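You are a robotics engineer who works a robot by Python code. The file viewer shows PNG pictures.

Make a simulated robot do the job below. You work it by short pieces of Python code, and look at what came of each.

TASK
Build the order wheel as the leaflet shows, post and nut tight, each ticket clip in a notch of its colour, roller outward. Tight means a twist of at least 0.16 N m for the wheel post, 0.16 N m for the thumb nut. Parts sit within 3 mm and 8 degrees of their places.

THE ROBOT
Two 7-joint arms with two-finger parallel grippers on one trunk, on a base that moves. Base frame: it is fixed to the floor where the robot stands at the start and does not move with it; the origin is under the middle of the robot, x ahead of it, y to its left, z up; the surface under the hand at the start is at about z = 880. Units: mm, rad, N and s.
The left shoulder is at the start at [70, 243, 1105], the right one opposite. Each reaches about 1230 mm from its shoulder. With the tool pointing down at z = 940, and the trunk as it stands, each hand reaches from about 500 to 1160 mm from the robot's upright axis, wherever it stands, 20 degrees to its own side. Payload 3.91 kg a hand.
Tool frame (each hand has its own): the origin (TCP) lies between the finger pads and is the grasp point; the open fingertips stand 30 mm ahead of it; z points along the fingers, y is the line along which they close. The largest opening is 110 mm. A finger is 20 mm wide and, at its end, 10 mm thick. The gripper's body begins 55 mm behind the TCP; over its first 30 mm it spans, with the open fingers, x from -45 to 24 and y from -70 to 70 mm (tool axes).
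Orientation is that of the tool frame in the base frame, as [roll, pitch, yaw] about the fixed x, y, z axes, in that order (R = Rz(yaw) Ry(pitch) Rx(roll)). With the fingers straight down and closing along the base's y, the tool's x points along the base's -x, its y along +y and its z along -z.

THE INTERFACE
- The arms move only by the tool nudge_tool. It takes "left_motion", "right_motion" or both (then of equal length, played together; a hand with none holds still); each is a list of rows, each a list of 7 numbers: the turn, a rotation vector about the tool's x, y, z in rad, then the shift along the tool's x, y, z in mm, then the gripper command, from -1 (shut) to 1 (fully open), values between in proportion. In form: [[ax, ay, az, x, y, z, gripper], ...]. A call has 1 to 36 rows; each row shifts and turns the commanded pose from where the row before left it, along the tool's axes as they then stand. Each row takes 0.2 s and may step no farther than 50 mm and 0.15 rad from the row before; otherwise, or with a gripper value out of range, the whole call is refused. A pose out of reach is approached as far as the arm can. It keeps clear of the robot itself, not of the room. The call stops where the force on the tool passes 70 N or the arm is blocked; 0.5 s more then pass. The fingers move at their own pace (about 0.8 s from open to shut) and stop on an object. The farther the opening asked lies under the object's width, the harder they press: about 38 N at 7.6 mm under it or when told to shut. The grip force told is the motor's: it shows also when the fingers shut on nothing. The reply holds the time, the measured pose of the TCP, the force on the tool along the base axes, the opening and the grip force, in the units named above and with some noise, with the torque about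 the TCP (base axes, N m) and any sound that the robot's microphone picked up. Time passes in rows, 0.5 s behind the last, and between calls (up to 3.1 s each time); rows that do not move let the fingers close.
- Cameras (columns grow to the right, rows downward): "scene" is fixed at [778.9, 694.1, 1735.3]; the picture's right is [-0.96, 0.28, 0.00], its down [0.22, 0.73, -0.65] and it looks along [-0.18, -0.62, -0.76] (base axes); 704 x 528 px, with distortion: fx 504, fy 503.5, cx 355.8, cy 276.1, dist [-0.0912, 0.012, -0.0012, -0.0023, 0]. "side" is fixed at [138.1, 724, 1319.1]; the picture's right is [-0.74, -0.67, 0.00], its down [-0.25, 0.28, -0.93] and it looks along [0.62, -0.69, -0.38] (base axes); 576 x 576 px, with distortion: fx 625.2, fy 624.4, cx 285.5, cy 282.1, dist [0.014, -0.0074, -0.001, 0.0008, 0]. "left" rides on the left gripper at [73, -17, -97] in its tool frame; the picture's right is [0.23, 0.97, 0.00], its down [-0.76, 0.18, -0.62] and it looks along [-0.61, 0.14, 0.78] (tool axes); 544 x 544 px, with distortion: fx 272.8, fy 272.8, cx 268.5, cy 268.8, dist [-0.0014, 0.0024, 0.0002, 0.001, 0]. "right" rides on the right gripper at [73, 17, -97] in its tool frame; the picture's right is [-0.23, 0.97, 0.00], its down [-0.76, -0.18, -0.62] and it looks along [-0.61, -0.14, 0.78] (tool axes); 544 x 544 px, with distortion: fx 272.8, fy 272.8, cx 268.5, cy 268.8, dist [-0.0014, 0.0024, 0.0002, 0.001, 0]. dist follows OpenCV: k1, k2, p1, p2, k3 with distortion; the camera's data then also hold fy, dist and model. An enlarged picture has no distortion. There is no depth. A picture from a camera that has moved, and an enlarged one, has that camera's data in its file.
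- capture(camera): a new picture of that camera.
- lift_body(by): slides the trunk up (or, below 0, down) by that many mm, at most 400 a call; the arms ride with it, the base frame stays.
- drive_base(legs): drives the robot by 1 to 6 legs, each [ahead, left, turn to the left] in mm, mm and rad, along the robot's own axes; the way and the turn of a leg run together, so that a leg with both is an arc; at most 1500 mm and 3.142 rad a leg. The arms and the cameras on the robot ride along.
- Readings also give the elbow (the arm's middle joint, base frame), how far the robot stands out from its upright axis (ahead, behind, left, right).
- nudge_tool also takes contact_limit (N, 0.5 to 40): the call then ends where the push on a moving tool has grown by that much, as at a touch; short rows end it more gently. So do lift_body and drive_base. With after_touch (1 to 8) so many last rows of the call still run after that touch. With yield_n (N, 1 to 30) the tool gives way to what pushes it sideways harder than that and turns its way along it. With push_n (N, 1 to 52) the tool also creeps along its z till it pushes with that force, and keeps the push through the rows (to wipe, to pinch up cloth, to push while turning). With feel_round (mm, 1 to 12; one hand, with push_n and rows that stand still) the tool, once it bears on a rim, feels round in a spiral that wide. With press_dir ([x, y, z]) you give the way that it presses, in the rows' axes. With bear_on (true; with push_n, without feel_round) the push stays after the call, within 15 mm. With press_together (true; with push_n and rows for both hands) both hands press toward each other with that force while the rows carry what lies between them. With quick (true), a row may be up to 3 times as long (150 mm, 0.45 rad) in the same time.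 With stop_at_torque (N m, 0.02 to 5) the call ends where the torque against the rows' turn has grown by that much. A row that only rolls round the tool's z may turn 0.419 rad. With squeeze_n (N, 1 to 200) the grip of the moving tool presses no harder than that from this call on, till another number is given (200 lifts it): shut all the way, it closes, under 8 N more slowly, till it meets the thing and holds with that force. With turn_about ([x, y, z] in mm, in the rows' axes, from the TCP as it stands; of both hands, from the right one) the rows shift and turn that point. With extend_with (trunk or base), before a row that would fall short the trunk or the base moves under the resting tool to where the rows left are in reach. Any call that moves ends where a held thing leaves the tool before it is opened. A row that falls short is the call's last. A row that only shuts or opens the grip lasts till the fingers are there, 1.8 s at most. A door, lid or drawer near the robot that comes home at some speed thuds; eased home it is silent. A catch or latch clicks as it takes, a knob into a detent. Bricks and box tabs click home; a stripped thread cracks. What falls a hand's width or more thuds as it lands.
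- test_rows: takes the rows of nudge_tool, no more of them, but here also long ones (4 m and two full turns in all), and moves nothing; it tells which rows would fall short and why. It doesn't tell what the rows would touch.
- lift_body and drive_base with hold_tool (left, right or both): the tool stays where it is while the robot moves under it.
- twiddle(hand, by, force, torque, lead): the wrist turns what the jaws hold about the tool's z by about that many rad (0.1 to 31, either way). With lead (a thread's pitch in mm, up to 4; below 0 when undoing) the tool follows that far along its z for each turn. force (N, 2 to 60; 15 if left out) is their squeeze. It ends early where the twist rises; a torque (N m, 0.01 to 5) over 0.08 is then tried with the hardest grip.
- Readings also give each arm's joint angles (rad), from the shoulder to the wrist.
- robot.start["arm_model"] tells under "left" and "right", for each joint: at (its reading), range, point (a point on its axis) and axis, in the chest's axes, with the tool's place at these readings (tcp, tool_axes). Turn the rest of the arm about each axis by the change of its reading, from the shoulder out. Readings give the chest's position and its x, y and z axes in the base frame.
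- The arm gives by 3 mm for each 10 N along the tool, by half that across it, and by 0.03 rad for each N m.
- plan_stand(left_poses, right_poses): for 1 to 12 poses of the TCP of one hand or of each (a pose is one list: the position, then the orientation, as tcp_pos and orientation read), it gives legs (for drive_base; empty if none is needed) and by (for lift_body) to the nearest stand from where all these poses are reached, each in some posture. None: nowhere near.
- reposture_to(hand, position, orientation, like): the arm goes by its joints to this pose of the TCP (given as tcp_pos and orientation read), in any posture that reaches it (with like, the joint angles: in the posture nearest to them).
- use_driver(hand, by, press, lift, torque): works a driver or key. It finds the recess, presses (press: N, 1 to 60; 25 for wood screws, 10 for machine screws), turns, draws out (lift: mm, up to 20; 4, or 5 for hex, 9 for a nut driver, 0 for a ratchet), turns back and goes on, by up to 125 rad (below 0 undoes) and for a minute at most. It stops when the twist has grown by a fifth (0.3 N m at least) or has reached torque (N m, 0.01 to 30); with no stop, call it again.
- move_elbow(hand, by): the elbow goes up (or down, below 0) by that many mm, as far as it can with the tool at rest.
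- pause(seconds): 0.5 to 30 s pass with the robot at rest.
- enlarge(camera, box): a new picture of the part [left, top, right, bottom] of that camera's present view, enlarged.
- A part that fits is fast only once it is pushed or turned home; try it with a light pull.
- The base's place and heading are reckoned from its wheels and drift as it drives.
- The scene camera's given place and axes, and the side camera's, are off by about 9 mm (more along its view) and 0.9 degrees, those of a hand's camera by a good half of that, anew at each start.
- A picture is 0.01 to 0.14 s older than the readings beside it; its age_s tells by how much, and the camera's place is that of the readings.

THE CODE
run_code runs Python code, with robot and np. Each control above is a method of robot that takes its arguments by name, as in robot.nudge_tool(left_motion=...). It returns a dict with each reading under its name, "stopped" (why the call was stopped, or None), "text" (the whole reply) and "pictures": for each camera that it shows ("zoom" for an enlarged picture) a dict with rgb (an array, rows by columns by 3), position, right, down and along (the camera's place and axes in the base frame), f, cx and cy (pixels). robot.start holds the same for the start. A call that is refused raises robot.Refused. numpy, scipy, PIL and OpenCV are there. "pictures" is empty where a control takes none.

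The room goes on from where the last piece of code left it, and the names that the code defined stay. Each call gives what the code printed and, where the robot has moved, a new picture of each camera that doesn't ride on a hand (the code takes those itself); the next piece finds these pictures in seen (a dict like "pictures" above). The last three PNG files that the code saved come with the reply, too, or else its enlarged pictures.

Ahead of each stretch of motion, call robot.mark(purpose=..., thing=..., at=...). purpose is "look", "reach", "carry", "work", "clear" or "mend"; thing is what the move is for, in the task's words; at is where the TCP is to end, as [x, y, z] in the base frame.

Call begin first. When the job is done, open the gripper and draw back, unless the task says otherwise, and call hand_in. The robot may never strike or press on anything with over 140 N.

Request:
begin()

```text
The code runs in /workdir/runs/start0.
time: 0.0
left_tcp_pos: [548.1, 334.7, 1182.3]
left_orientation: [-3.141, 0.001, -3.139]
left_force: [0.2, 0.3, 0.9]
left_wrist_torque: [0.01, 0.01, 0.01]
left_grip_width: 110.0
left_grip_force: 0.1
left_joint angles: [-0.141, 2.274, 0.436, 2.178, 2.272, -1.356, 0.742]
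left_elbow: [154.6, 644.5, 1457.6]
right_tcp_pos: [630.8, -121.0, 1139.7]
right_orientation: [-3.14, 0.001, -3.141]
right_force: [0.3, -0.1, -0.3]
right_wrist_torque: [-0.01, 0.03, -0.01]
right_grip_width: 110.1
right_grip_force: 0.0
right_joint angles: [1.735, 0.74, -1.293, 2.042, -1.283, 1.854, -1.782]
right_elbow: [487.0, -579.9, 1185.8]
trunk travel left (down, up): [-550.0, 390.0]
robot x, y, heading: [1.0, 0.3, 0.0]
stands out: [683.0, 270.0, 746.0, 667.0]
chest position: [8.9, 1.9, 1103.5]
chest axes: [[1.0, 0.0, -0.0075], [0.0, 1.0, -0.001], [0.0075, 0.001, 1.0]]
at 0 s; pictures: scene, side
```

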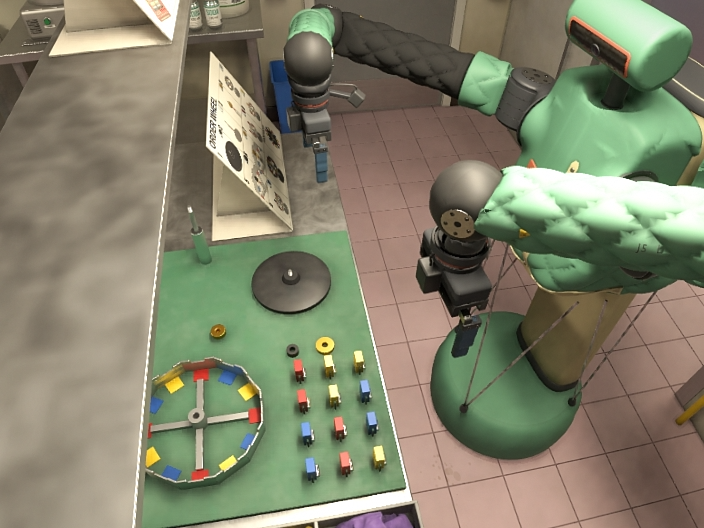

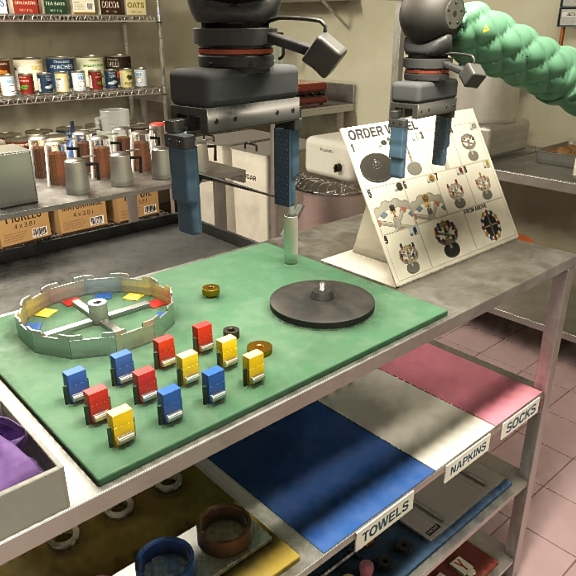

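```python
from PIL import Image
import cv2
def save(p,name):
    Image.fromarray(np.asarray(p['rgb']).astype('uint8')).save(name)
r=robot.capture(camera='right'); save(r['pictures']['right'],'r.png'); print({k:v for k,v in r['pictures']['right'].items() if k!='rgb'})
r=robot.capture(camera='left'); save(r['pictures']['left'],'l.png'); print({k:v for k,v in r['pictures']['left'].items() if k!='rgb'})
r=robot.enlarge(camera='side',box=[335,100,525,290]); save(r['pictures']['zoom'],'z.png'); print({k:v for k,v in r['pictures']['zoom'].items() if k!='rgb'}, r['pictures']['zoom']['rgb'].shape)
print(robot.start.keys())
print(robot.start['arm_model'])
```

```text
{'position': array([ 556.8, -104.5, 1237.4]), 'right': array([ 0.2282,  0.9736, -0.0014]), 'down': array([ 0.7621, -0.1777,  0.6226]), 'along': array([ 0.6058, -0.1431, -0.7826]), 'f': 272.8, 'cx': 268.5, 'cy': 268.8, 'fy': 272.8, 'dist': array([-0.0014,  0.0024,  0.0002,  0.001 ,  0.    ]), 'model': 'radial', 'age_s': 0.097}
{'position': array([ 475.2,  317.8, 1279.5]), 'right': array([-2.266e-01,  9.740e-01, -8.000e-04]), 'down': array([0.7627, 0.1779, 0.6219]), 'along': array([ 0.6058,  0.1403, -0.7831]), 'f': 272.8, 'cx': 268.5, 'cy': 268.8, 'fy': 272.8, 'dist': array([-0.0014,  0.0024,  0.0002,  0.001 ,  0.    ]), 'model': 'radial', 'age_s': 0.108}
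{'position': array([ 138.1,  724. , 1319.1]), 'right': array([-0.7426, -0.6697,  0.    ]), 'down': array([-0.2542,  0.2819, -0.9252]), 'along': array([ 0.6196, -0.6871, -0.3795]), 'f': 1895.7, 'cx': -149.1, 'cy': 551.6, 'age_s': 0.108} (576, 576, 3)
dict_keys(['stopped', 'text', 'time', 'left_tcp_pos', 'left_orientation', 'left_force', 'left_wrist_torque', 'left_grip_width', 'left_grip_force', 'left_joint angles', 'left_elbow', 'right_tcp_pos', 'right_orientation', 'right_force', 'right_wrist_torque', 'right_grip_width', 'right_grip_force', 'right_joint angles', 'right_elbow', 'trunk travel left (down, up)', 'robot x, y, heading', 'stands out', 'chest position', 'chest axes', 'pictures', 'arm_model'])
{'left': {'at': [-0.14172, 2.27347, 0.43581, 2.17835, 2.27172, -1.35595, 0.74089], 'range': [[-1.15192, 2.96706], [-0.40143, 2.56563], [-2.56563, 2.56563], [0.03491, 2.51327], [-2.86234, 2.86234], [-2.00713, 2.00713], [-3.00197, 3.00197]], 'point': [[61.7, 154.7, 1.4], [61.7, 241.4, 1.4], [75.7, 365.1, 105.5], [143.4, 643.6, 355.5], [281.6, 555.7, 346.7], [527.2, 331.9, 277.6], [528.0, 331.9, 222.6]], 'axis': [[0.0, -1.0, -0.001], [0.991, 0.0001, -0.1338], [-0.0864, -0.7625, -0.6412], [0.3258, 0.5866, -0.7415], [-0.7237, 0.6594, 0.2036], [-0.6751, -0.7377, -0.0105], [-0.0142, -0.0012, 0.9999]], 'slides': [False, False, False, False, False, False, False], 'tcp': [529.9, 332.1, 87.6], 'tool_axes': [[-0.9999, 0.0002, -0.0142], [0.0002, 1.0, 0.0012], [0.0142, 0.0012, -0.9999]]}, 'right': {'at': [1.73556, 0.7395, -1.29346, 2.04169, -1.28299, 1.85389, -1.78163], 'range': [[-1.15192, 2.96706], [-0.40143, 2.56563], [-2.56563, 2.56563], [0.03491, 2.51327], [-2.86234, 2.86234], [-2.00713, 2.00713], [-3.00197, 3.00197]], 'point': [[61.7, -157.0, 1.0], [61.7, -243.6, 1.0], [179.8, -353.0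, 21.4], [477.3, -581.8, 83.2], [542.8, -442.2, 139.0], [609.7, -123.6, 235.0], [610.5, -123.5, 180.1]], 'axis': [[0.0, -1.0, -0.001], [0.1714, 0.001, -0.9852], [0.7278, -0.6741, 0.1259], [-0.3466, -0.2032, 0.9157], [0.1971, 0.9387, 0.283], [-0.9777, 0.2094, -0.0137], [0.0142, 0.0009, -0.9999]], 'slides': [False, False, False, False, False, False, False], 'tcp': [612.4, -123.4, 45.1], 'tool_axes': [[-0.9999, 0.0001, -0.0142], [0.0001, 1.0, 0.0009], [0.0142, 0.0009, -0.9999]]}}
at 0 s; pictures: r.png, l.png, z.png
```

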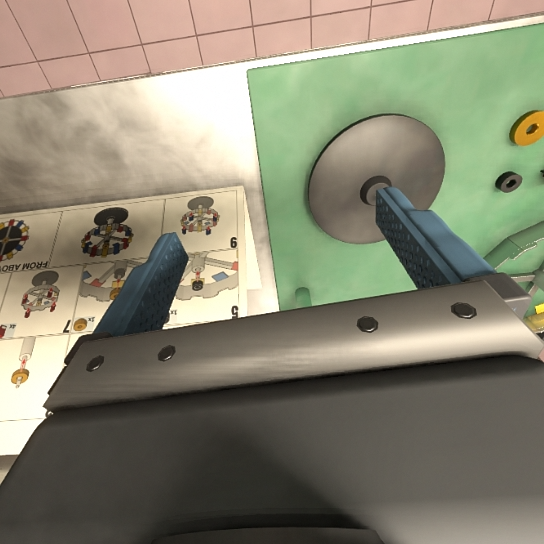

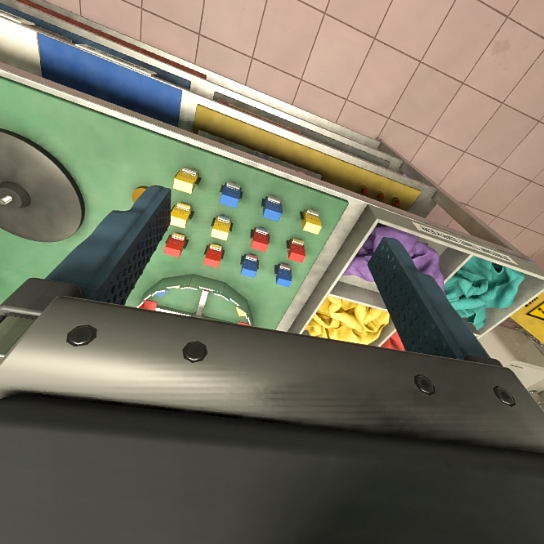

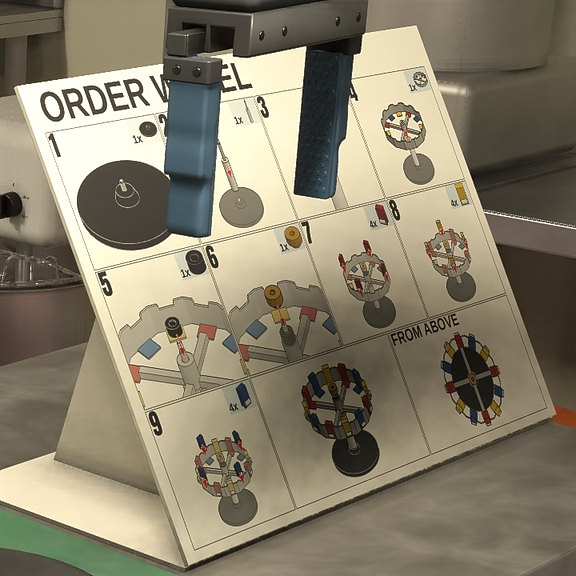

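```python
def zoom(cam,box,name):
    r=robot.enlarge(camera=cam,box=box); p=r['pictures']['zoom']; save(p,name); return p
zoom('side',[345,115,435,205],'z1.png')
zoom('side',[410,115,500,205],'z2.png')
zoom('side',[360,165,450,255],'z3.png')
```

```text
at 0 s; pictures: z1.png, z2.png, z3.png
```

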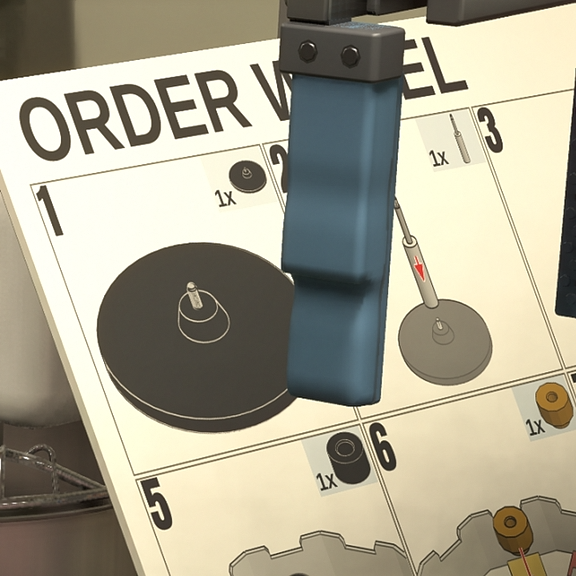

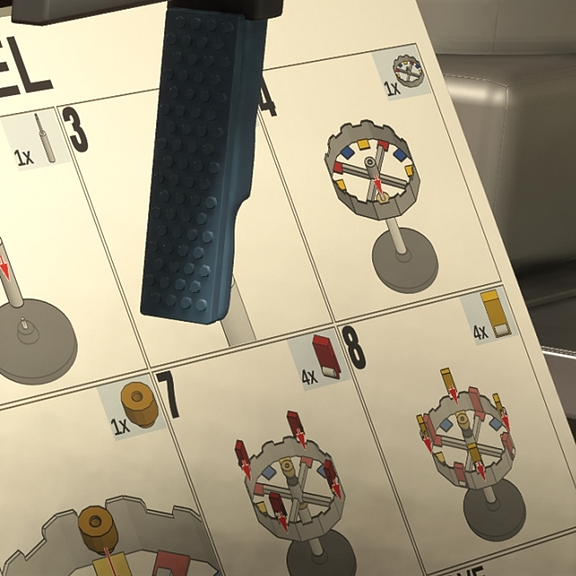

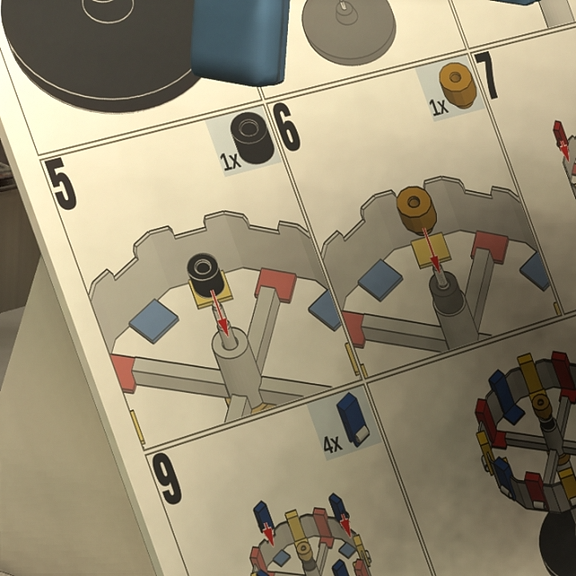

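```python
zoom('side',[425,185,520,280],'z1.png')
zoom('scene',[190,50,320,240],'z2.png')
zoom('right',[0,180,260,440],'z3.png')
```

```text
at 0 s; pictures: z1.png, z2.png, z3.png
```

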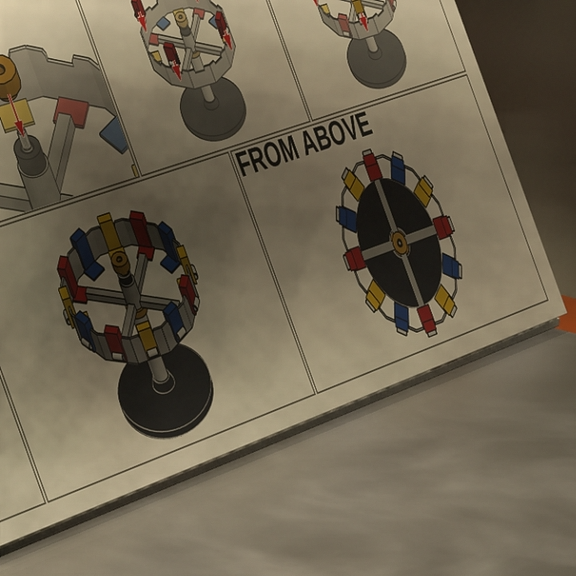

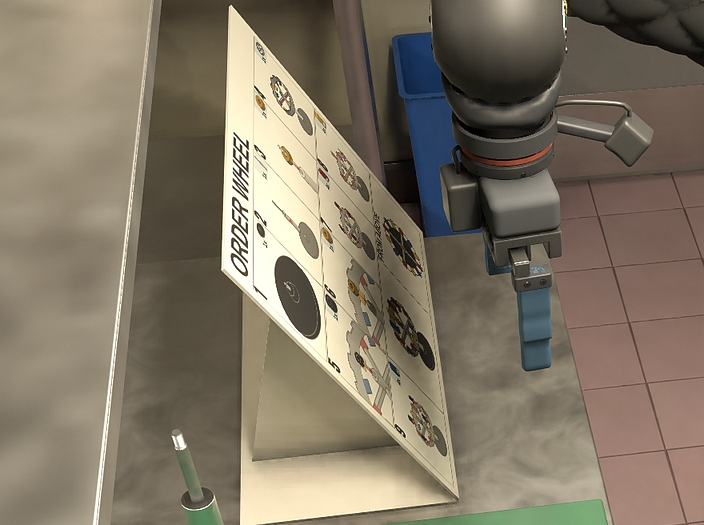

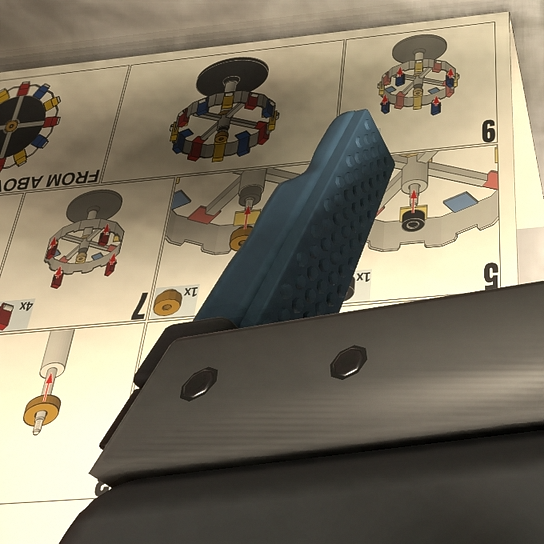

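```python
zoom('side',[175,255,285,365],'z1.png')
zoom('side',[255,195,385,325],'z2.png')
zoom('side',[50,320,190,460],'z3.png')
```

```text
at 0 s; pictures: z1.png, z2.png, z3.png
```

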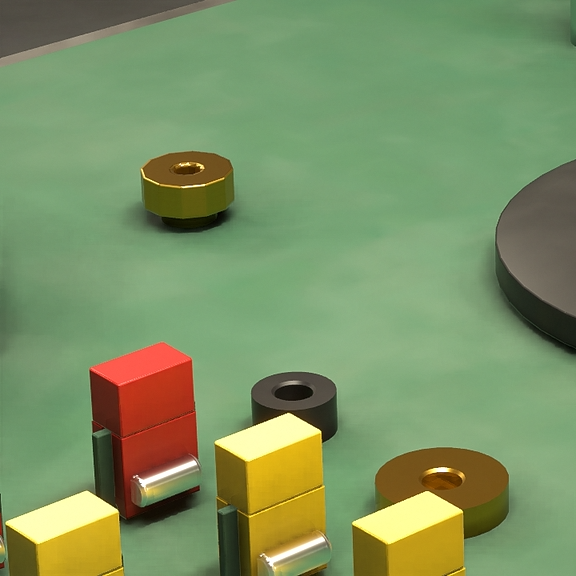

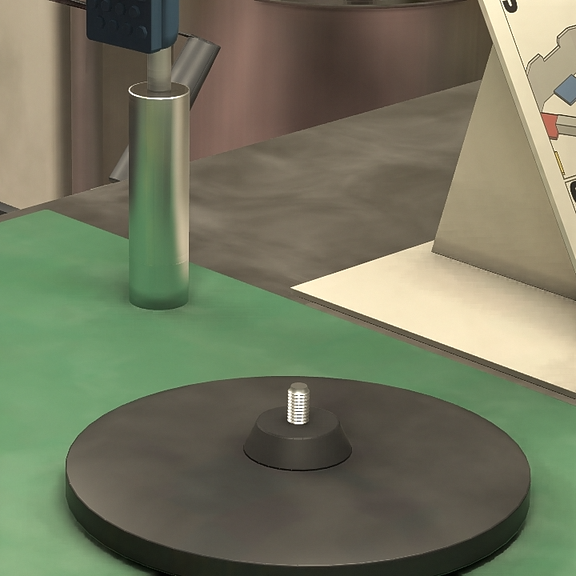

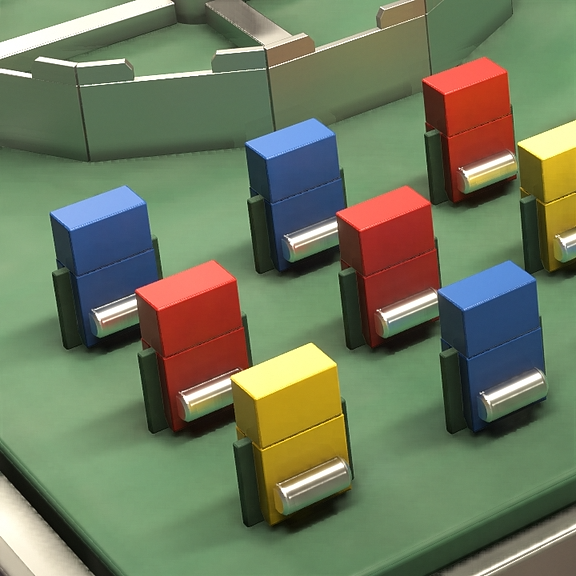

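```python
zoom('side',[5,220,185,400],'z1.png')
zoom('scene',[125,350,305,485],'z2.png')
zoom('scene',[250,330,450,490],'z3.png')
```

```text
at 0 s; pictures: z1.png, z2.png, z3.png
```

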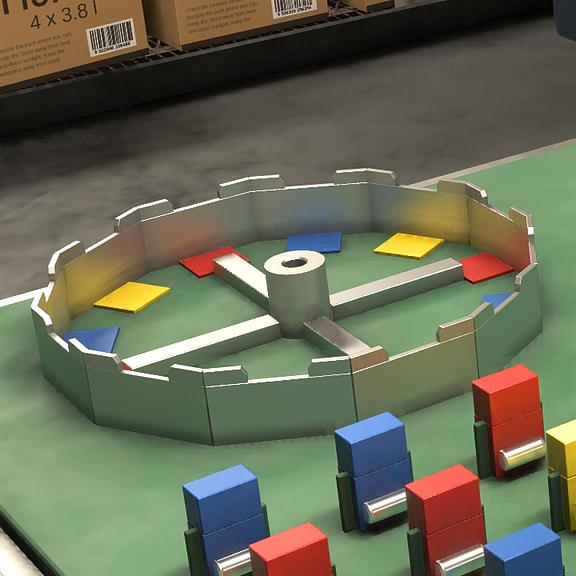

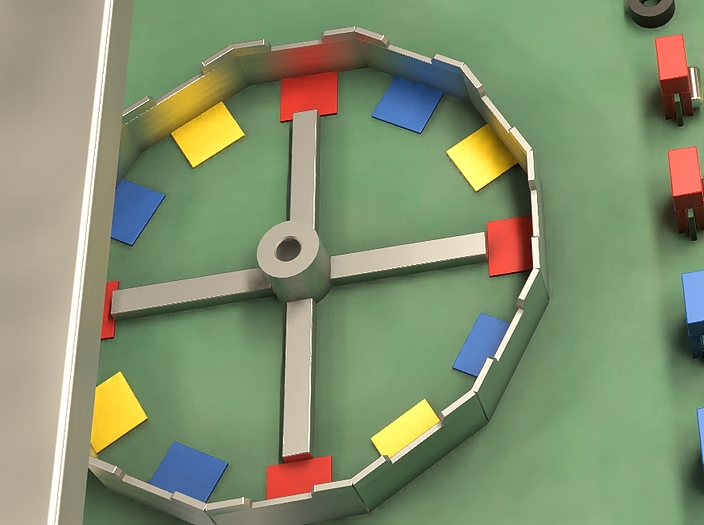

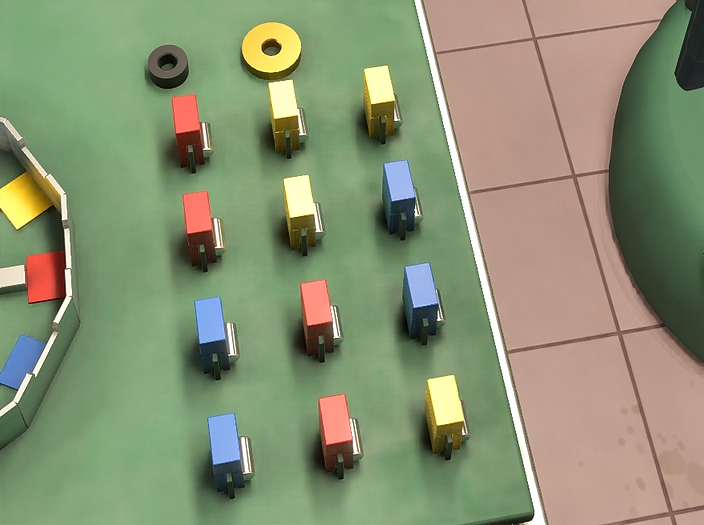

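```python
from scipy.spatial.transform import Rotation as Rot
from scipy.optimize import least_squares
np.set_printoptions(precision=3,suppress=True,linewidth=150)
def Rm(o): return Rot.from_euler('xyz',o).as_matrix()
def camR(p):
    M=np.array([p['right'],p['down'],p['along']],float)
    u,s,vt=np.linalg.svd(M); return u@vt   # base->cam
def ray(p,uv):
    x=(uv[0]-p['cx'])/p['f']; y=(uv[1]-p['cy'])/p.get('fy',p['f'])
    if 'dist' in p and p['dist'] is not None:
        K=np.array([[p['f'],0,p['cx']],[0,p.get('fy',p['f']),p['cy']],[0,0,1]])
        x,y=cv2.undistortPoints(np.array([[uv]],float),K,np.array(p['dist'],float))[0,0]
    d=camR(p).T@np.array([x,y,1.]); return np.array(p['position'],float),d/np.linalg.norm(d)
def onz(p,uv,z):
    o,d=ray(p,uv); return o+d*(z-o[2])/d[2]
def tri(*obs):
    A=np.zeros((3,3));b=np.zeros(3);rs=[ray(p,uv) for p,uv in obs]
    for o,d in rs:
        M=np.eye(3)-np.outer(d,d);A+=M;b+=M@o
    X=np.linalg.solve(A,b); return X,[round(float(np.linalg.norm(np.cross(X-o,d))),1) for o,d in rs]
S=robot.start['pictures']['scene'];D=robot.start['pictures']['side']
L0=robot.capture(camera='left')['pictures']['left'];R0=robot.capture(camera='right')['pictures']['right']
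print('stud',tri((S,(290,271)),(D,(322,282))))
print('washer',tri((S,(325,344)),(D,(259.5,346)),(R0,(533,127))))
print('spacer',tri((S,(292.5,349)),(D,(231,329)),(R0,(510,181))))
print('nut',tri((S,(218,329)),(D,(210.5,287))))
print('hub',tri((S,(197,413)),(D,(97,302))))
print('postbot',tri((S,(205,260)),(D,(291,262))))
print('postshoulder',tri((S,(197,231)),(D,(291,215))))
for uv in [(189,0),(165,200),(140,520)]:
    o,d=ray(S,uv); print(d,[o+d*(z-o[2])/d[2] for z in (1300,1400,1500)])
Z={}
Z['L_clips']=zoom('left',[150,155,330,335],'z1.png')
Z['R_base']=zoom('right',[300,60,544,304],'z2.png')
Z['S_post']=zoom('scene',[160,190,360,340],'z3.png')
```

```text
stud (array([715.466,  -7.087, 940.006]), [3.0, 3.0])
washer (array([686.714, 165.243, 902.564]), [3.9, 3.9, 1.0])
spacer (array([749.315, 159.556, 904.372]), [3.4, 4.6, 2.3])
nut (array([881.746,  81.968, 913.895]), [5.5, 5.5])
hub (array([935.78 , 262.277, 930.279]), [6.7, 6.7])
postbot (array([ 890.535, -130.925,  897.02 ]), [4.1, 4.1])
postshoulder (array([ 886.322, -125.08 ,  993.382]), [3.6, 3.6])
[ 0.017 -0.945 -0.326] [array([ 802.046, -567.863, 1300.   ]), array([ 796.729, -277.956, 1400.   ]), array([ 791.412,   11.95 , 1500.   ])]
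[ 0.139 -0.78  -0.611] [array([ 877.684,  138.329, 1300.   ]), array([ 854.991,  266.004, 1400.   ]), array([ 832.298,  393.68 , 1500.   ])]
[ 0.29  -0.317 -0.903] [array([ 918.963,  541.237, 1300.   ]), array([ 886.787,  576.354, 1400.   ]), array([ 854.611,  611.47 , 1500.   ])]
at 0 s; pictures: z1.png, z2.png, z3.png
```

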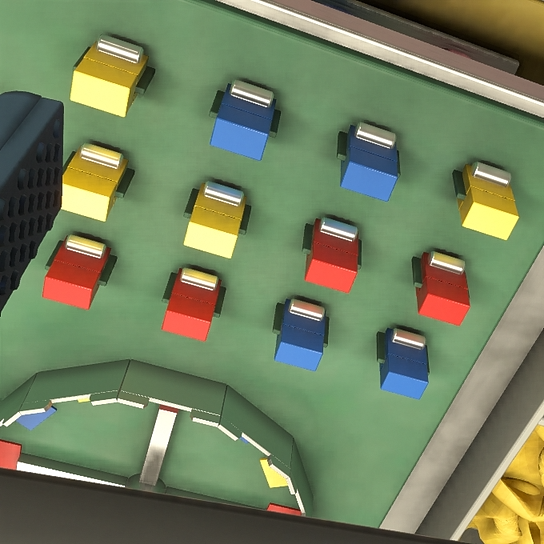

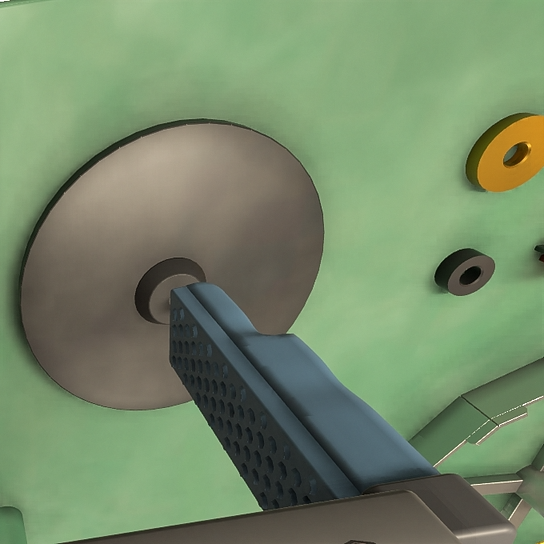

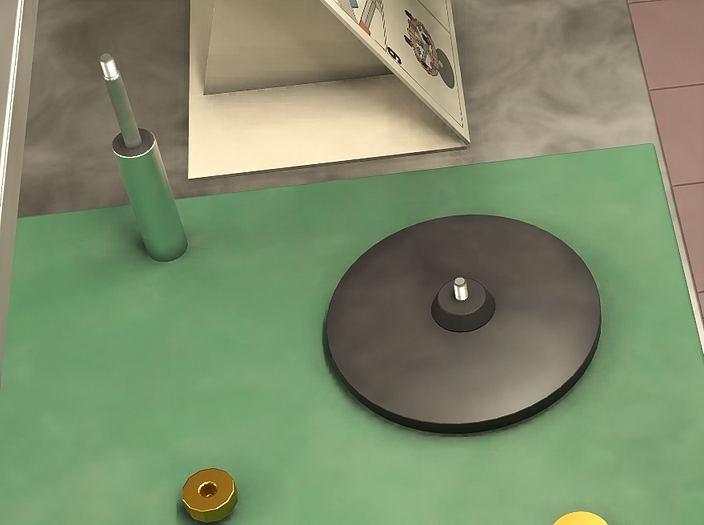

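```python
Z['D_f']=zoom('side',[150,100,310,260],'z1.png')
Z['D_top']=zoom('side',[250,0,576,326],'z2.png')
Z['S_top']=zoom('scene',[0,0,352,264],'z3.png')
```

```text
at 0 s; pictures: z1.png, z2.png, z3.png
```

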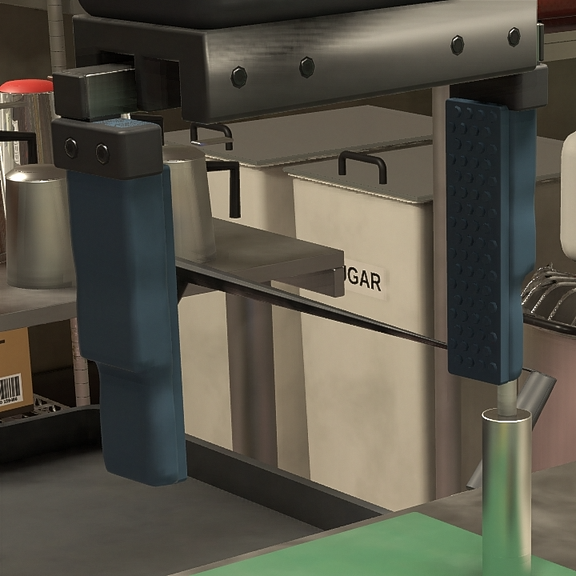

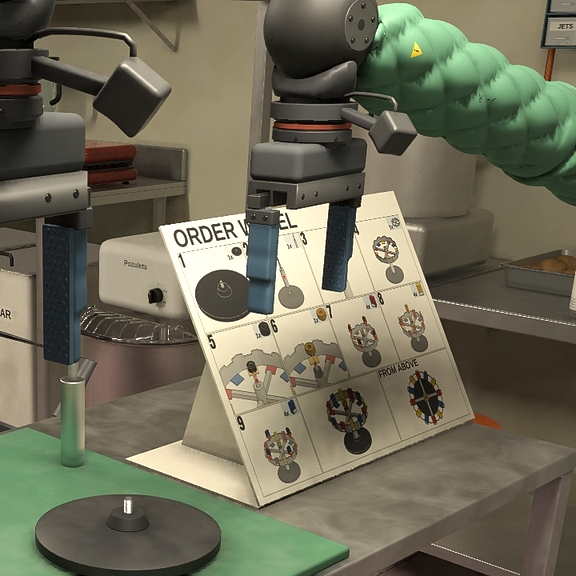

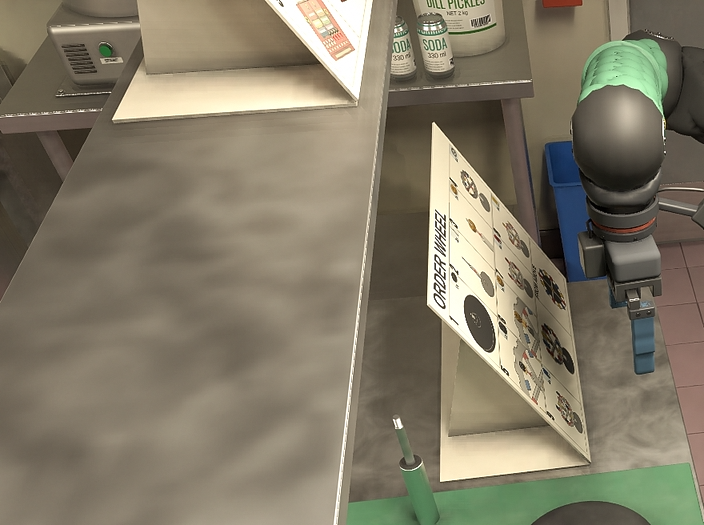

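```python
Z['D_c1']=zoom('side',[50,335,170,455],'z1.png')
Z['D_c2']=zoom('side',[145,310,275,440],'z2.png')
Z['S_c']=zoom('scene',[245,335,445,485],'z3.png')
import pickle
def topface(p,seed,tol=14):
    im=cv2.GaussianBlur(np.ascontiguousarray(p['rgb']),(3,3),0)
    m=np.zeros((im.shape[0]+2,im.shape[1]+2),np.uint8)
    cv2.floodFill(im.copy(),m,tuple(int(s) for s in seed),(0,0,0),(tol,)*3,(tol,)*3,4|cv2.FLOODFILL_FIXED_RANGE|cv2.FLOODFILL_MASK_ONLY|(255<<8))
    return m[1:-1,1:-1]>0
```

```text
at 0 s; pictures: z1.png, z2.png, z3.png
```

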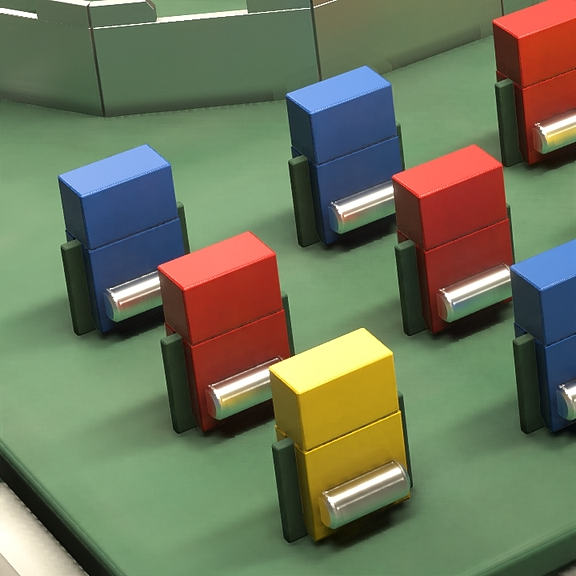

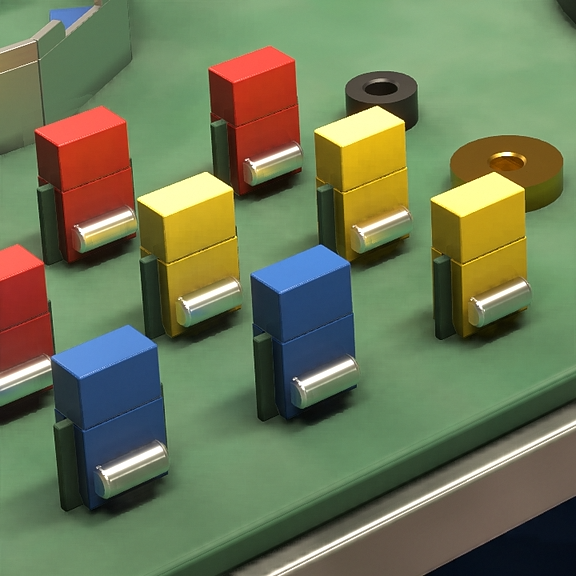

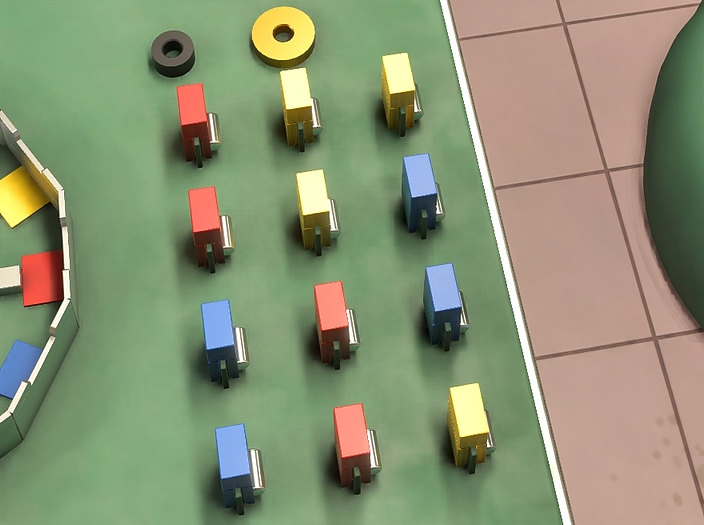

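```python
Z['R_f1']=zoom('right',[70,215,200,345],'z1.png')
Z['R_f2']=zoom('right',[365,170,505,310],'z2.png')
Z['D_fr']=zoom('side',[375,95,471,191],'z3.png')
```

```text
at 0 s; pictures: z1.png, z2.png, z3.png
```

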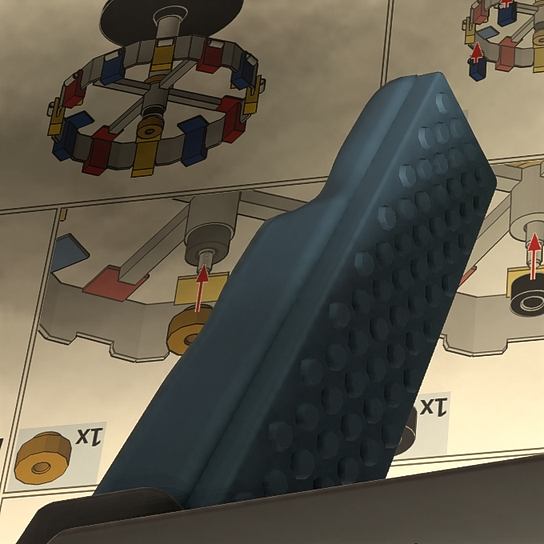

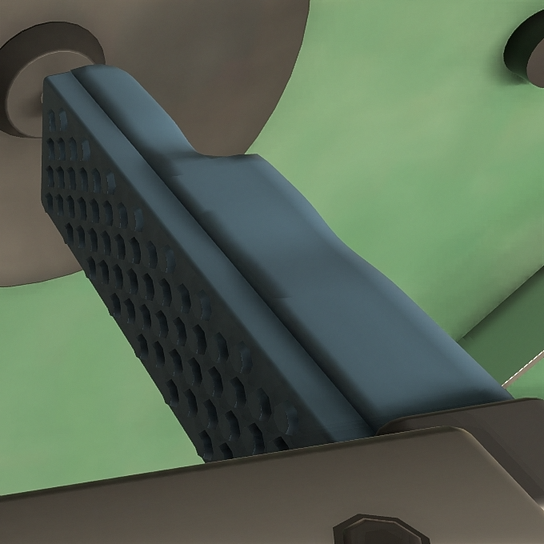

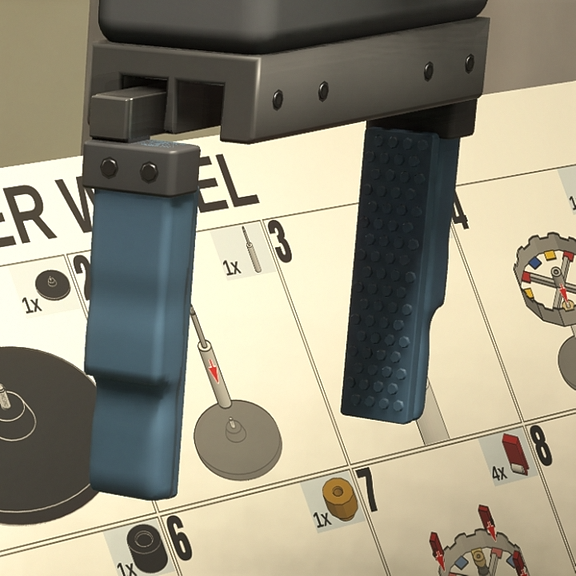

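```python
Z['L_f1']=zoom('left',[40,175,180,315],'z1.png')
Z['L_f2']=zoom('left',[355,228,495,368],'z2.png')
Z['S_f']=zoom('scene',[400,270,532,369],'z3.png')
```

```text
at 0 s; pictures: z1.png, z2.png, z3.png
```

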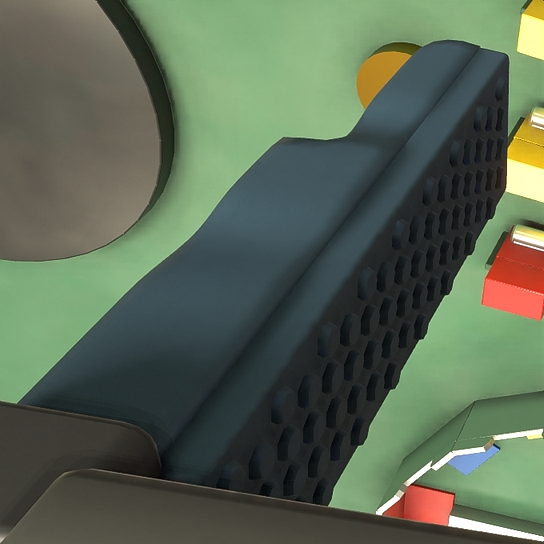

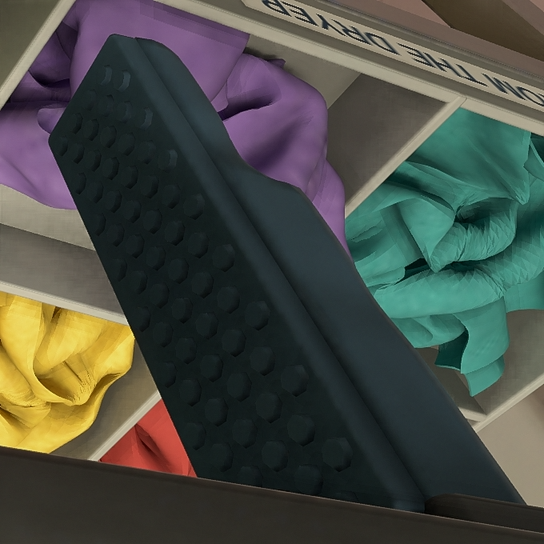

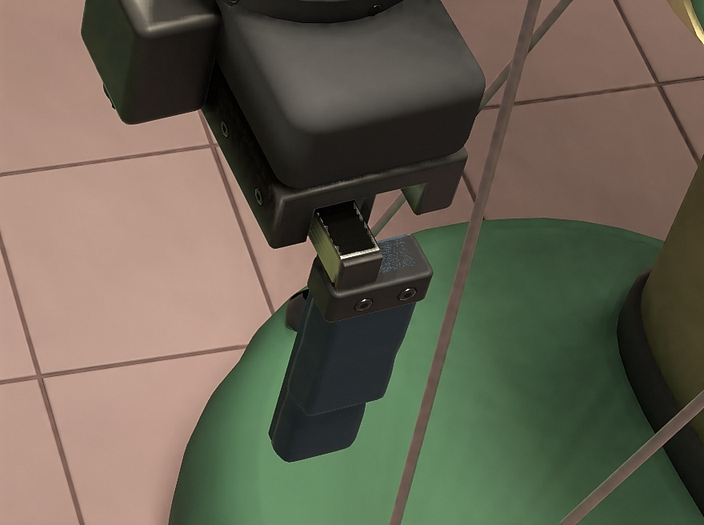

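```python
for k,p in Z.items(): p['cam']={'L':'left','R':'right','D':'side','S':'scene'}[k[0]]
S['cam']='scene';D['cam']='side';L0['cam']='left';R0['cam']='right'
st=robot.start
T0={h:(np.array(st[h+'_tcp_pos'],float),Rm(st[h+'_orientation'])) for h in ('left','right')}
NOM={'left':(np.array([73,-17,-97.]),None),'right':(np.array([73,17,-97.]),None)}
for h,p in (('left',L0),('right',R0)):
    print(h,T0[h][1].T@(p['position']-T0[h][0]),camR(p)@T0[h][1])
CAL={c:np.zeros(6) for c in ('left','right','side','scene')}
def cpose(p,cal=None):
    c=(cal or CAL)[p['cam']]
    if '_R' not in p: p['_R']=camR(p)
    R=p['_R']
    return np.array(p['position'],float)+R.T@c[:3], Rot.from_rotvec(c[3:]).as_matrix()@R
def proj(p,X,cal=None):
    o,R=cpose(p,cal); Y=(np.atleast_2d(X)-o)@R.T
    x=Y[:,0]/Y[:,2];y=Y[:,1]/Y[:,2]
    if p.get('dist') is not None:
        k1,k2,p1,p2,k3=p['dist'];r2=x*x+y*y;g=1+k1*r2+k2*r2*r2
        x,y=x*g+2*p1*x*y+p2*(r2+2*x*x),y*g+p1*(r2+2*y*y)+2*p2*x*y
    return np.c_[p['f']*x+p['cx'],p.get('fy',p['f'])*y+p['cy']]
def ray(p,uv,cal=None):
    x=(uv[0]-p['cx'])/p['f']; y=(uv[1]-p['cy'])/p.get('fy',p['f'])
    if p.get('dist') is not None:
        K=np.array([[p['f'],0,p['cx']],[0,p.get('fy',p['f']),p['cy']],[0,0,1]])
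        x,y=cv2.undistortPoints(np.array([[uv]],float),K,np.array(p['dist'],float))[0,0]
    o,R=cpose(p,cal);d=R.T@np.array([x,y,1.]); return o,d/np.linalg.norm(d)
# small parameter store
class PS:
    def __init__(s): s.v={};s.pr={}
    def add(s,k,v,sig=None): s.v[k]=np.array(v,float).ravel(); s.pr[k]=(s.v[k].copy(),None if sig is None else np.broadcast_to(np.array(sig,float),s.v[k].shape))
    def solve(s,fun,keys=None,loss='soft_l1',**kw):
        keys=keys or list(s.v); n=np.cumsum([0]+[len(s.v[k]) for k in keys])
        def un(x):
            v=dict(s.v)
            for i,k in enumerate(keys): v[k]=x[n[i]:n[i+1]]
            return v
        def f(x):
            v=un(x); r=[fun(v)]
            for k in keys:
                if s.pr[k][1] is not None: r.append((v[k]-s.pr[k][0])/s.pr[k][1])
            return np.concatenate(r)
        res=least_squares(f,np.concatenate([s.v[k] for k in keys]),loss=loss,x_scale='jac',**kw)
        s.v=un(res.x)
        try:
            sd=np.sqrt(np.diag(np.linalg.inv(res.jac.T@res.jac))); s.sd={k:sd[n[i]:n[i+1]] for i,k in enumerate(keys)}
        except Exception as e: s.sd=None
        return res
P=PS()
for c in ('side','scene'): P.add(c,np.zeros(6),[6,6,10,.01,.01,.01])
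for c in ('left','right'): P.add(c,np.zeros(6),[3,3,5,.006,.006,.006])
P.add('scr',[24,58,35,-70],[3,30,30,30]); P.add('fing',[10,55,30],[.5,.5,.7])
P.add('clip',[12,22,930,-0.1],None) # thick,width,top z,yaw
names=[r+str(i) for r in 'ABC' for i in (1,2,3,4)]
for n_ in names: P.add(n_,[630+55*'ABC'.index(n_[0]),200+55*(int(n_[1])-1)])
def Rz(a): return np.array([[np.cos(a),-np.sin(a),0],[np.sin(a),np.cos(a),0],[0,0,1]])
def clipc(v,n_):
    t,w,z,a=v['clip']; c=np.array([[t/2,w/2,0],[t/2,-w/2,0],[-t/2,-w/2,0],[-t/2,w/2,0]])
    return c@Rz(a).T+np.r_[v[n_],z]
def tl(h,X): return np.atleast_2d(X)@T0[h][1].T+T0[h][0]
def scr(v,h): x,a,b,z=v['scr']; return tl(h,[[x,-a,z],[x,-b,z],[x,b,z],[x,a,z]])
def fin(v,h,s): x,y,z=v['fing']; return tl(h,[[x,s*y,z],[-x,s*y,z]])
OB=[] # pic,fun,uv,sigma
def ob(p,f,uv,s): OB.append((p,f,np.array(uv,float).reshape(-1,2),s))
for n_,uv in dict(C4=[58,177,146,145,170,164,80,198],B4=[159,268,250,232,275,254,184,292],A4=[270,367,363,328,393,353,298,394],C3=[287,96,366,66,391,83,311,114],B3=[392,176,474,145,502,165,420,198]).items(): ob(Z['D_c1'],lambda v,n_=n_:clipc(v,n_),uv,2)
for n_,uv in dict(C1=[209,68,275,47,295,60,229,82],C2=[35,131,105,106,127,120,57,146],B1=[315,129,382,106,405,121,337,144],B2=[137,199,208,172,233,189,161,217],A1=[430,196,497,172,525,189,457,213],A2=[251,273,322,245,350,263,278,293],A3=[52,357,128,325,157,346,78,381]).items(): ob(Z['D_c2'],lambda v,n_=n_:clipc(v,n_),uv,2)
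for n_,uv in dict(C1=[177,86,203,84],B1=[280,70,305,68],A1=[382,55,407,53],C2=[189,189,215,186],B2=[296,173,322,170],A2=[402,156,428,154],C3=[201,303,229,300],B3=[314,284,342,282],A3=[425,267,452,264],C4=[215,427,245,424],B4=[333,407,362,404],A4=[449,386,478,383]).items(): ob(Z['S_c'],lambda v,n_=n_:clipc(v,n_)[1:3],uv,2)
for n_,uv in dict(A1=[125,116,71,106],A2=[261,160,211,151],A3=[390,201,341,192],A4=[506,240,461,231],B1=[107,221,59,212],B2=[231,258,184,249],B3=[349,292,305,284],B4=[460,326,418,318],C1=[88,309,43,301],C2=[205,340,162,332],C3=[316,371,275,363],C4=[421,399,381,391]).items(): ob(Z['L_clips'],lambda v,n_=n_:clipc(v,n_)[0:2],uv,2)
ob(R0,lambda v:scr(v,'right'),[95,363,166,352,367,324,463,310],1.5)
ob(L0,lambda v:scr(v,'left'),[82,336,195,351,424,384,504,396],1.5)
ob(Z['D_f'],lambda v:scr(v,'left')[::-1],[239,77,307,67,458,45,514,37],2)
ob(Z['D_fr'],lambda v:scr(v,'right')[::-1],[278,99,323,90,428,71,470,63],2)
ob(Z['R_f1'],lambda v:fin(v,'right',-1),[443,73,496,184],3)
ob(Z['R_f2'],lambda v:fin(v,'right',1),[44,76,42,203],3)
ob(Z['L_f1'],lambda v:fin(v,'left',-1),[509,55,506,190],3)
ob(Z['L_f2'],lambda v:fin(v,'left',1),[110,35,49,140],3)
ob(Z['D_f'],lambda v:fin(v,'left',-1),[501,385,448,373],2)
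ob(Z['D_fr'],lambda v:fin(v,'right',-1),[409,424,341,413],2)
P.add('wash',[687,165,902]);P.add('spac',[749,160,904]);P.add('stud',[715,-7,940]);P.add('matc',[560,-100,890])
ob(Z['S_c'],lambda v:v['wash'],[283,33],1.5);ob(Z['D_c2'],lambda v:v['wash'],[507,161],1.5);ob(Z['R_base'],lambda v:v['wash'],[517,154],1.5)
ob(Z['S_c'],lambda v:v['spac'],[172,48],1.5);ob(Z['D_c2'],lambda v:v['spac'],[380,87],1.5);ob(Z['R_base'],lambda v:v['spac'],[470,275],1.5)
ob(Z['S_post'],lambda v:v['matc'],[653,144],2);ob(R0,lambda v:v['matc'],[247.5,70],1);ob(D,lambda v:v['matc'],[447.5,310],1)
ob(Z['S_post'],lambda v:v['stud'],[460,281],2);ob(D,lambda v:v['stud'],[322.3,281.8],1)
def resid(v): return np.concatenate([((proj(p,f(v),v)-uv)/s).ravel() for p,f,uv,s in OB])
res=P.solve(resid)
for k in P.v: print(k,P.v[k],P.sd[k])
print([ (p['cam'],np.abs(proj(p,f(P.v),P.v)-uv).max().round(1)) for p,f,uv,s in OB])
```

```text
left [ 72.846 -16.769 -97.263] [[ 0.224  0.975 -0.   ]
 [-0.764  0.176 -0.621]
 [-0.605  0.139  0.784]]
right [ 73.892  16.388 -97.8  ] [[-0.229  0.973  0.   ]
 [-0.763 -0.179 -0.621]
 [-0.605 -0.142  0.783]]
side [-0.349 -0.927  4.917  0.002  0.004 -0.001] [1.124 1.234 2.411 0.001 0.002 0.002]
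scene [-0.783  3.015 -4.21   0.005  0.003  0.011] [4.727 4.773 3.689 0.005 0.005 0.004]
left [-4.982 -0.826  1.281  0.005  0.     0.011] [0.339 0.614 0.835 0.003 0.003 0.002]
right [-2.861  3.383 -7.445  0.    -0.004  0.001] [0.38  0.663 0.892 0.003 0.003 0.002]
scr [ 23.165  46.006  25.242 -64.104] [0.416 0.308 0.22  0.806]
fing [ 9.723 55.927 30.085] [0.163 0.283 0.689]
clip [ 13.297  23.49  933.456  -0.104] [0.247 0.197 1.286 0.009]
A1 [639.845 234.34 ] [0.943 0.751]
A2 [645.945 296.19 ] [0.932 0.712]
A3 [651.979 358.148] [0.973 0.776]
A4 [658.486 419.355] [0.998 0.894]
B1 [695.403 228.628] [1.115 0.806]
B2 [701.617 290.468] [1.134 0.757]
B3 [707.794 352.181] [1.163 0.813]
B4 [713.954 413.816] [1.211 0.942]
C1 [750.935 222.865] [1.337 0.842]
C2 [757.234 284.422] [1.358 0.822]
C3 [763.552 346.322] [1.402 0.876]
C4 [769.841 408.207] [1.456 1.   ]
wash [690.078 172.05  900.725] [1.018 0.824 1.268]
spac [753.71  166.786 903.355] [1.195 0.896 1.349]
stud [720.8    -3.78  936.232] [1.579 2.381 2.321]
matc [ 564.19  -131.409  890.539] [1.029 1.219 1.982]
[('side', np.float64(1.0)), ('side', np.float64(1.7)), ('side', np.float64(1.1)), ('side', np.float64(1.2)), ('side', np.float64(1.1)), ('side', np.float64(4.3)), ('side', np.float64(2.0)), ('side', np.float64(4.4)), ('side', np.float64(2.1)), ('side', np.float64(3.0)), ('side', np.float64(1.0)), ('side', np.float64(1.7)), ('scene', np.float64(1.0)), ('scene', np.float64(1.3)), ('scene', np.float64(1.2)), ('scene', np.float64(0.9)), ('scene', np.float64(0.7)), ('scene', np.float64(1.0)), ('scene', np.float64(1.0)), ('scene', np.float64(1.2)), ('scene', np.float64(1.0)), ('scene', np.float64(1.1)), ('scene', np.float64(1.4)), ('scene', np.float64(1.0)), ('left', np.float64(4.1)), ('left', np.float64(4.1)), ('left', np.float64(3.9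)), ('left', np.float64(3.8)), ('left', np.float64(3.3)), ('left', np.float64(2.4)), ('left', np.float64(2.7)), ('left', np.float64(3.2)), ('left', np.float64(2.6)), ('left', np.float64(2.9)), ('left', np.float64(1.7)), ('left', np.float64(1.8)), ('right', np.float64(1.2)), ('left', np.float64(0.7)), ('side', np.float64(0.4)), ('side', np.float64(0.9)), ('right', np.float64(2.0)), ('right', np.float64(0.8)), ('left', np.float64(1.9)), ('left', np.float64(2.3)), ('side', np.float64(0.4)), ('side', np.float64(2.5)), ('scene', np.float64(0.4)), ('side', np.float64(0.2)), ('right', np.float64(0.1)), ('scene', np.float64(0.5)), ('side', np.float64(0.8)), ('right', np.float64(0.6)), ('scene', np.float64(1.0)), ('right', np.float64(0.3)), ('side', np.float64(0.2)), ('scene', np.float64(0.0)), ('side', np.float64(0.0))]
at 0 s; pictures: none, as the robot has not moved
```

```python
import time
t=time.time()
rs=[robot.capture(camera='right') for i in range(8)]
print(time.time()-t, rs[0].keys())
print(rs[0]['text'])
for r in rs: print(r['pictures']['right']['position'],r['pictures']['right']['along'], r.get('right_tcp_pos'), r.get('right_orientation'))
r=robot.enlarge(camera='right',box=[0,0,100,100]); print(r.keys(), r['text'])
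r=robot.test_rows(right_motion=[[0,0,0,0,0,10,1]]); print(r)
```

```text
4.168219089508057 dict_keys(['stopped', 'text', 'taken', 'pictures'])
taken
[ 556.8 -104.5 1237.4] [ 0.606 -0.143 -0.783] None None
[ 556.8 -104.5 1237.4] [ 0.606 -0.143 -0.783] None None
[ 556.8 -104.5 1237.4] [ 0.606 -0.143 -0.783] None None
[ 556.8 -104.5 1237.4] [ 0.606 -0.143 -0.783] None None
[ 556.8 -104.5 1237.4] [ 0.606 -0.143 -0.783] None None
[ 556.8 -104.5 1237.4] [ 0.606 -0.143 -0.783] None None
[ 556.8 -104.5 1237.4] [ 0.606 -0.143 -0.783] None None
[ 556.8 -104.5 1237.4] [ 0.606 -0.143 -0.783] None None
dict_keys(['stopped', 'text', '5.44 times; it has an f, cx and cy of its own', 'pictures']) 5.44 times; it has an f, cx and cy of its own
{'stopped': None, 'text': 'every row is in reach', 'every row is in reach': '', 'pictures': {}}
at 0 s; pictures: scene, side, 042_zoom.png
```

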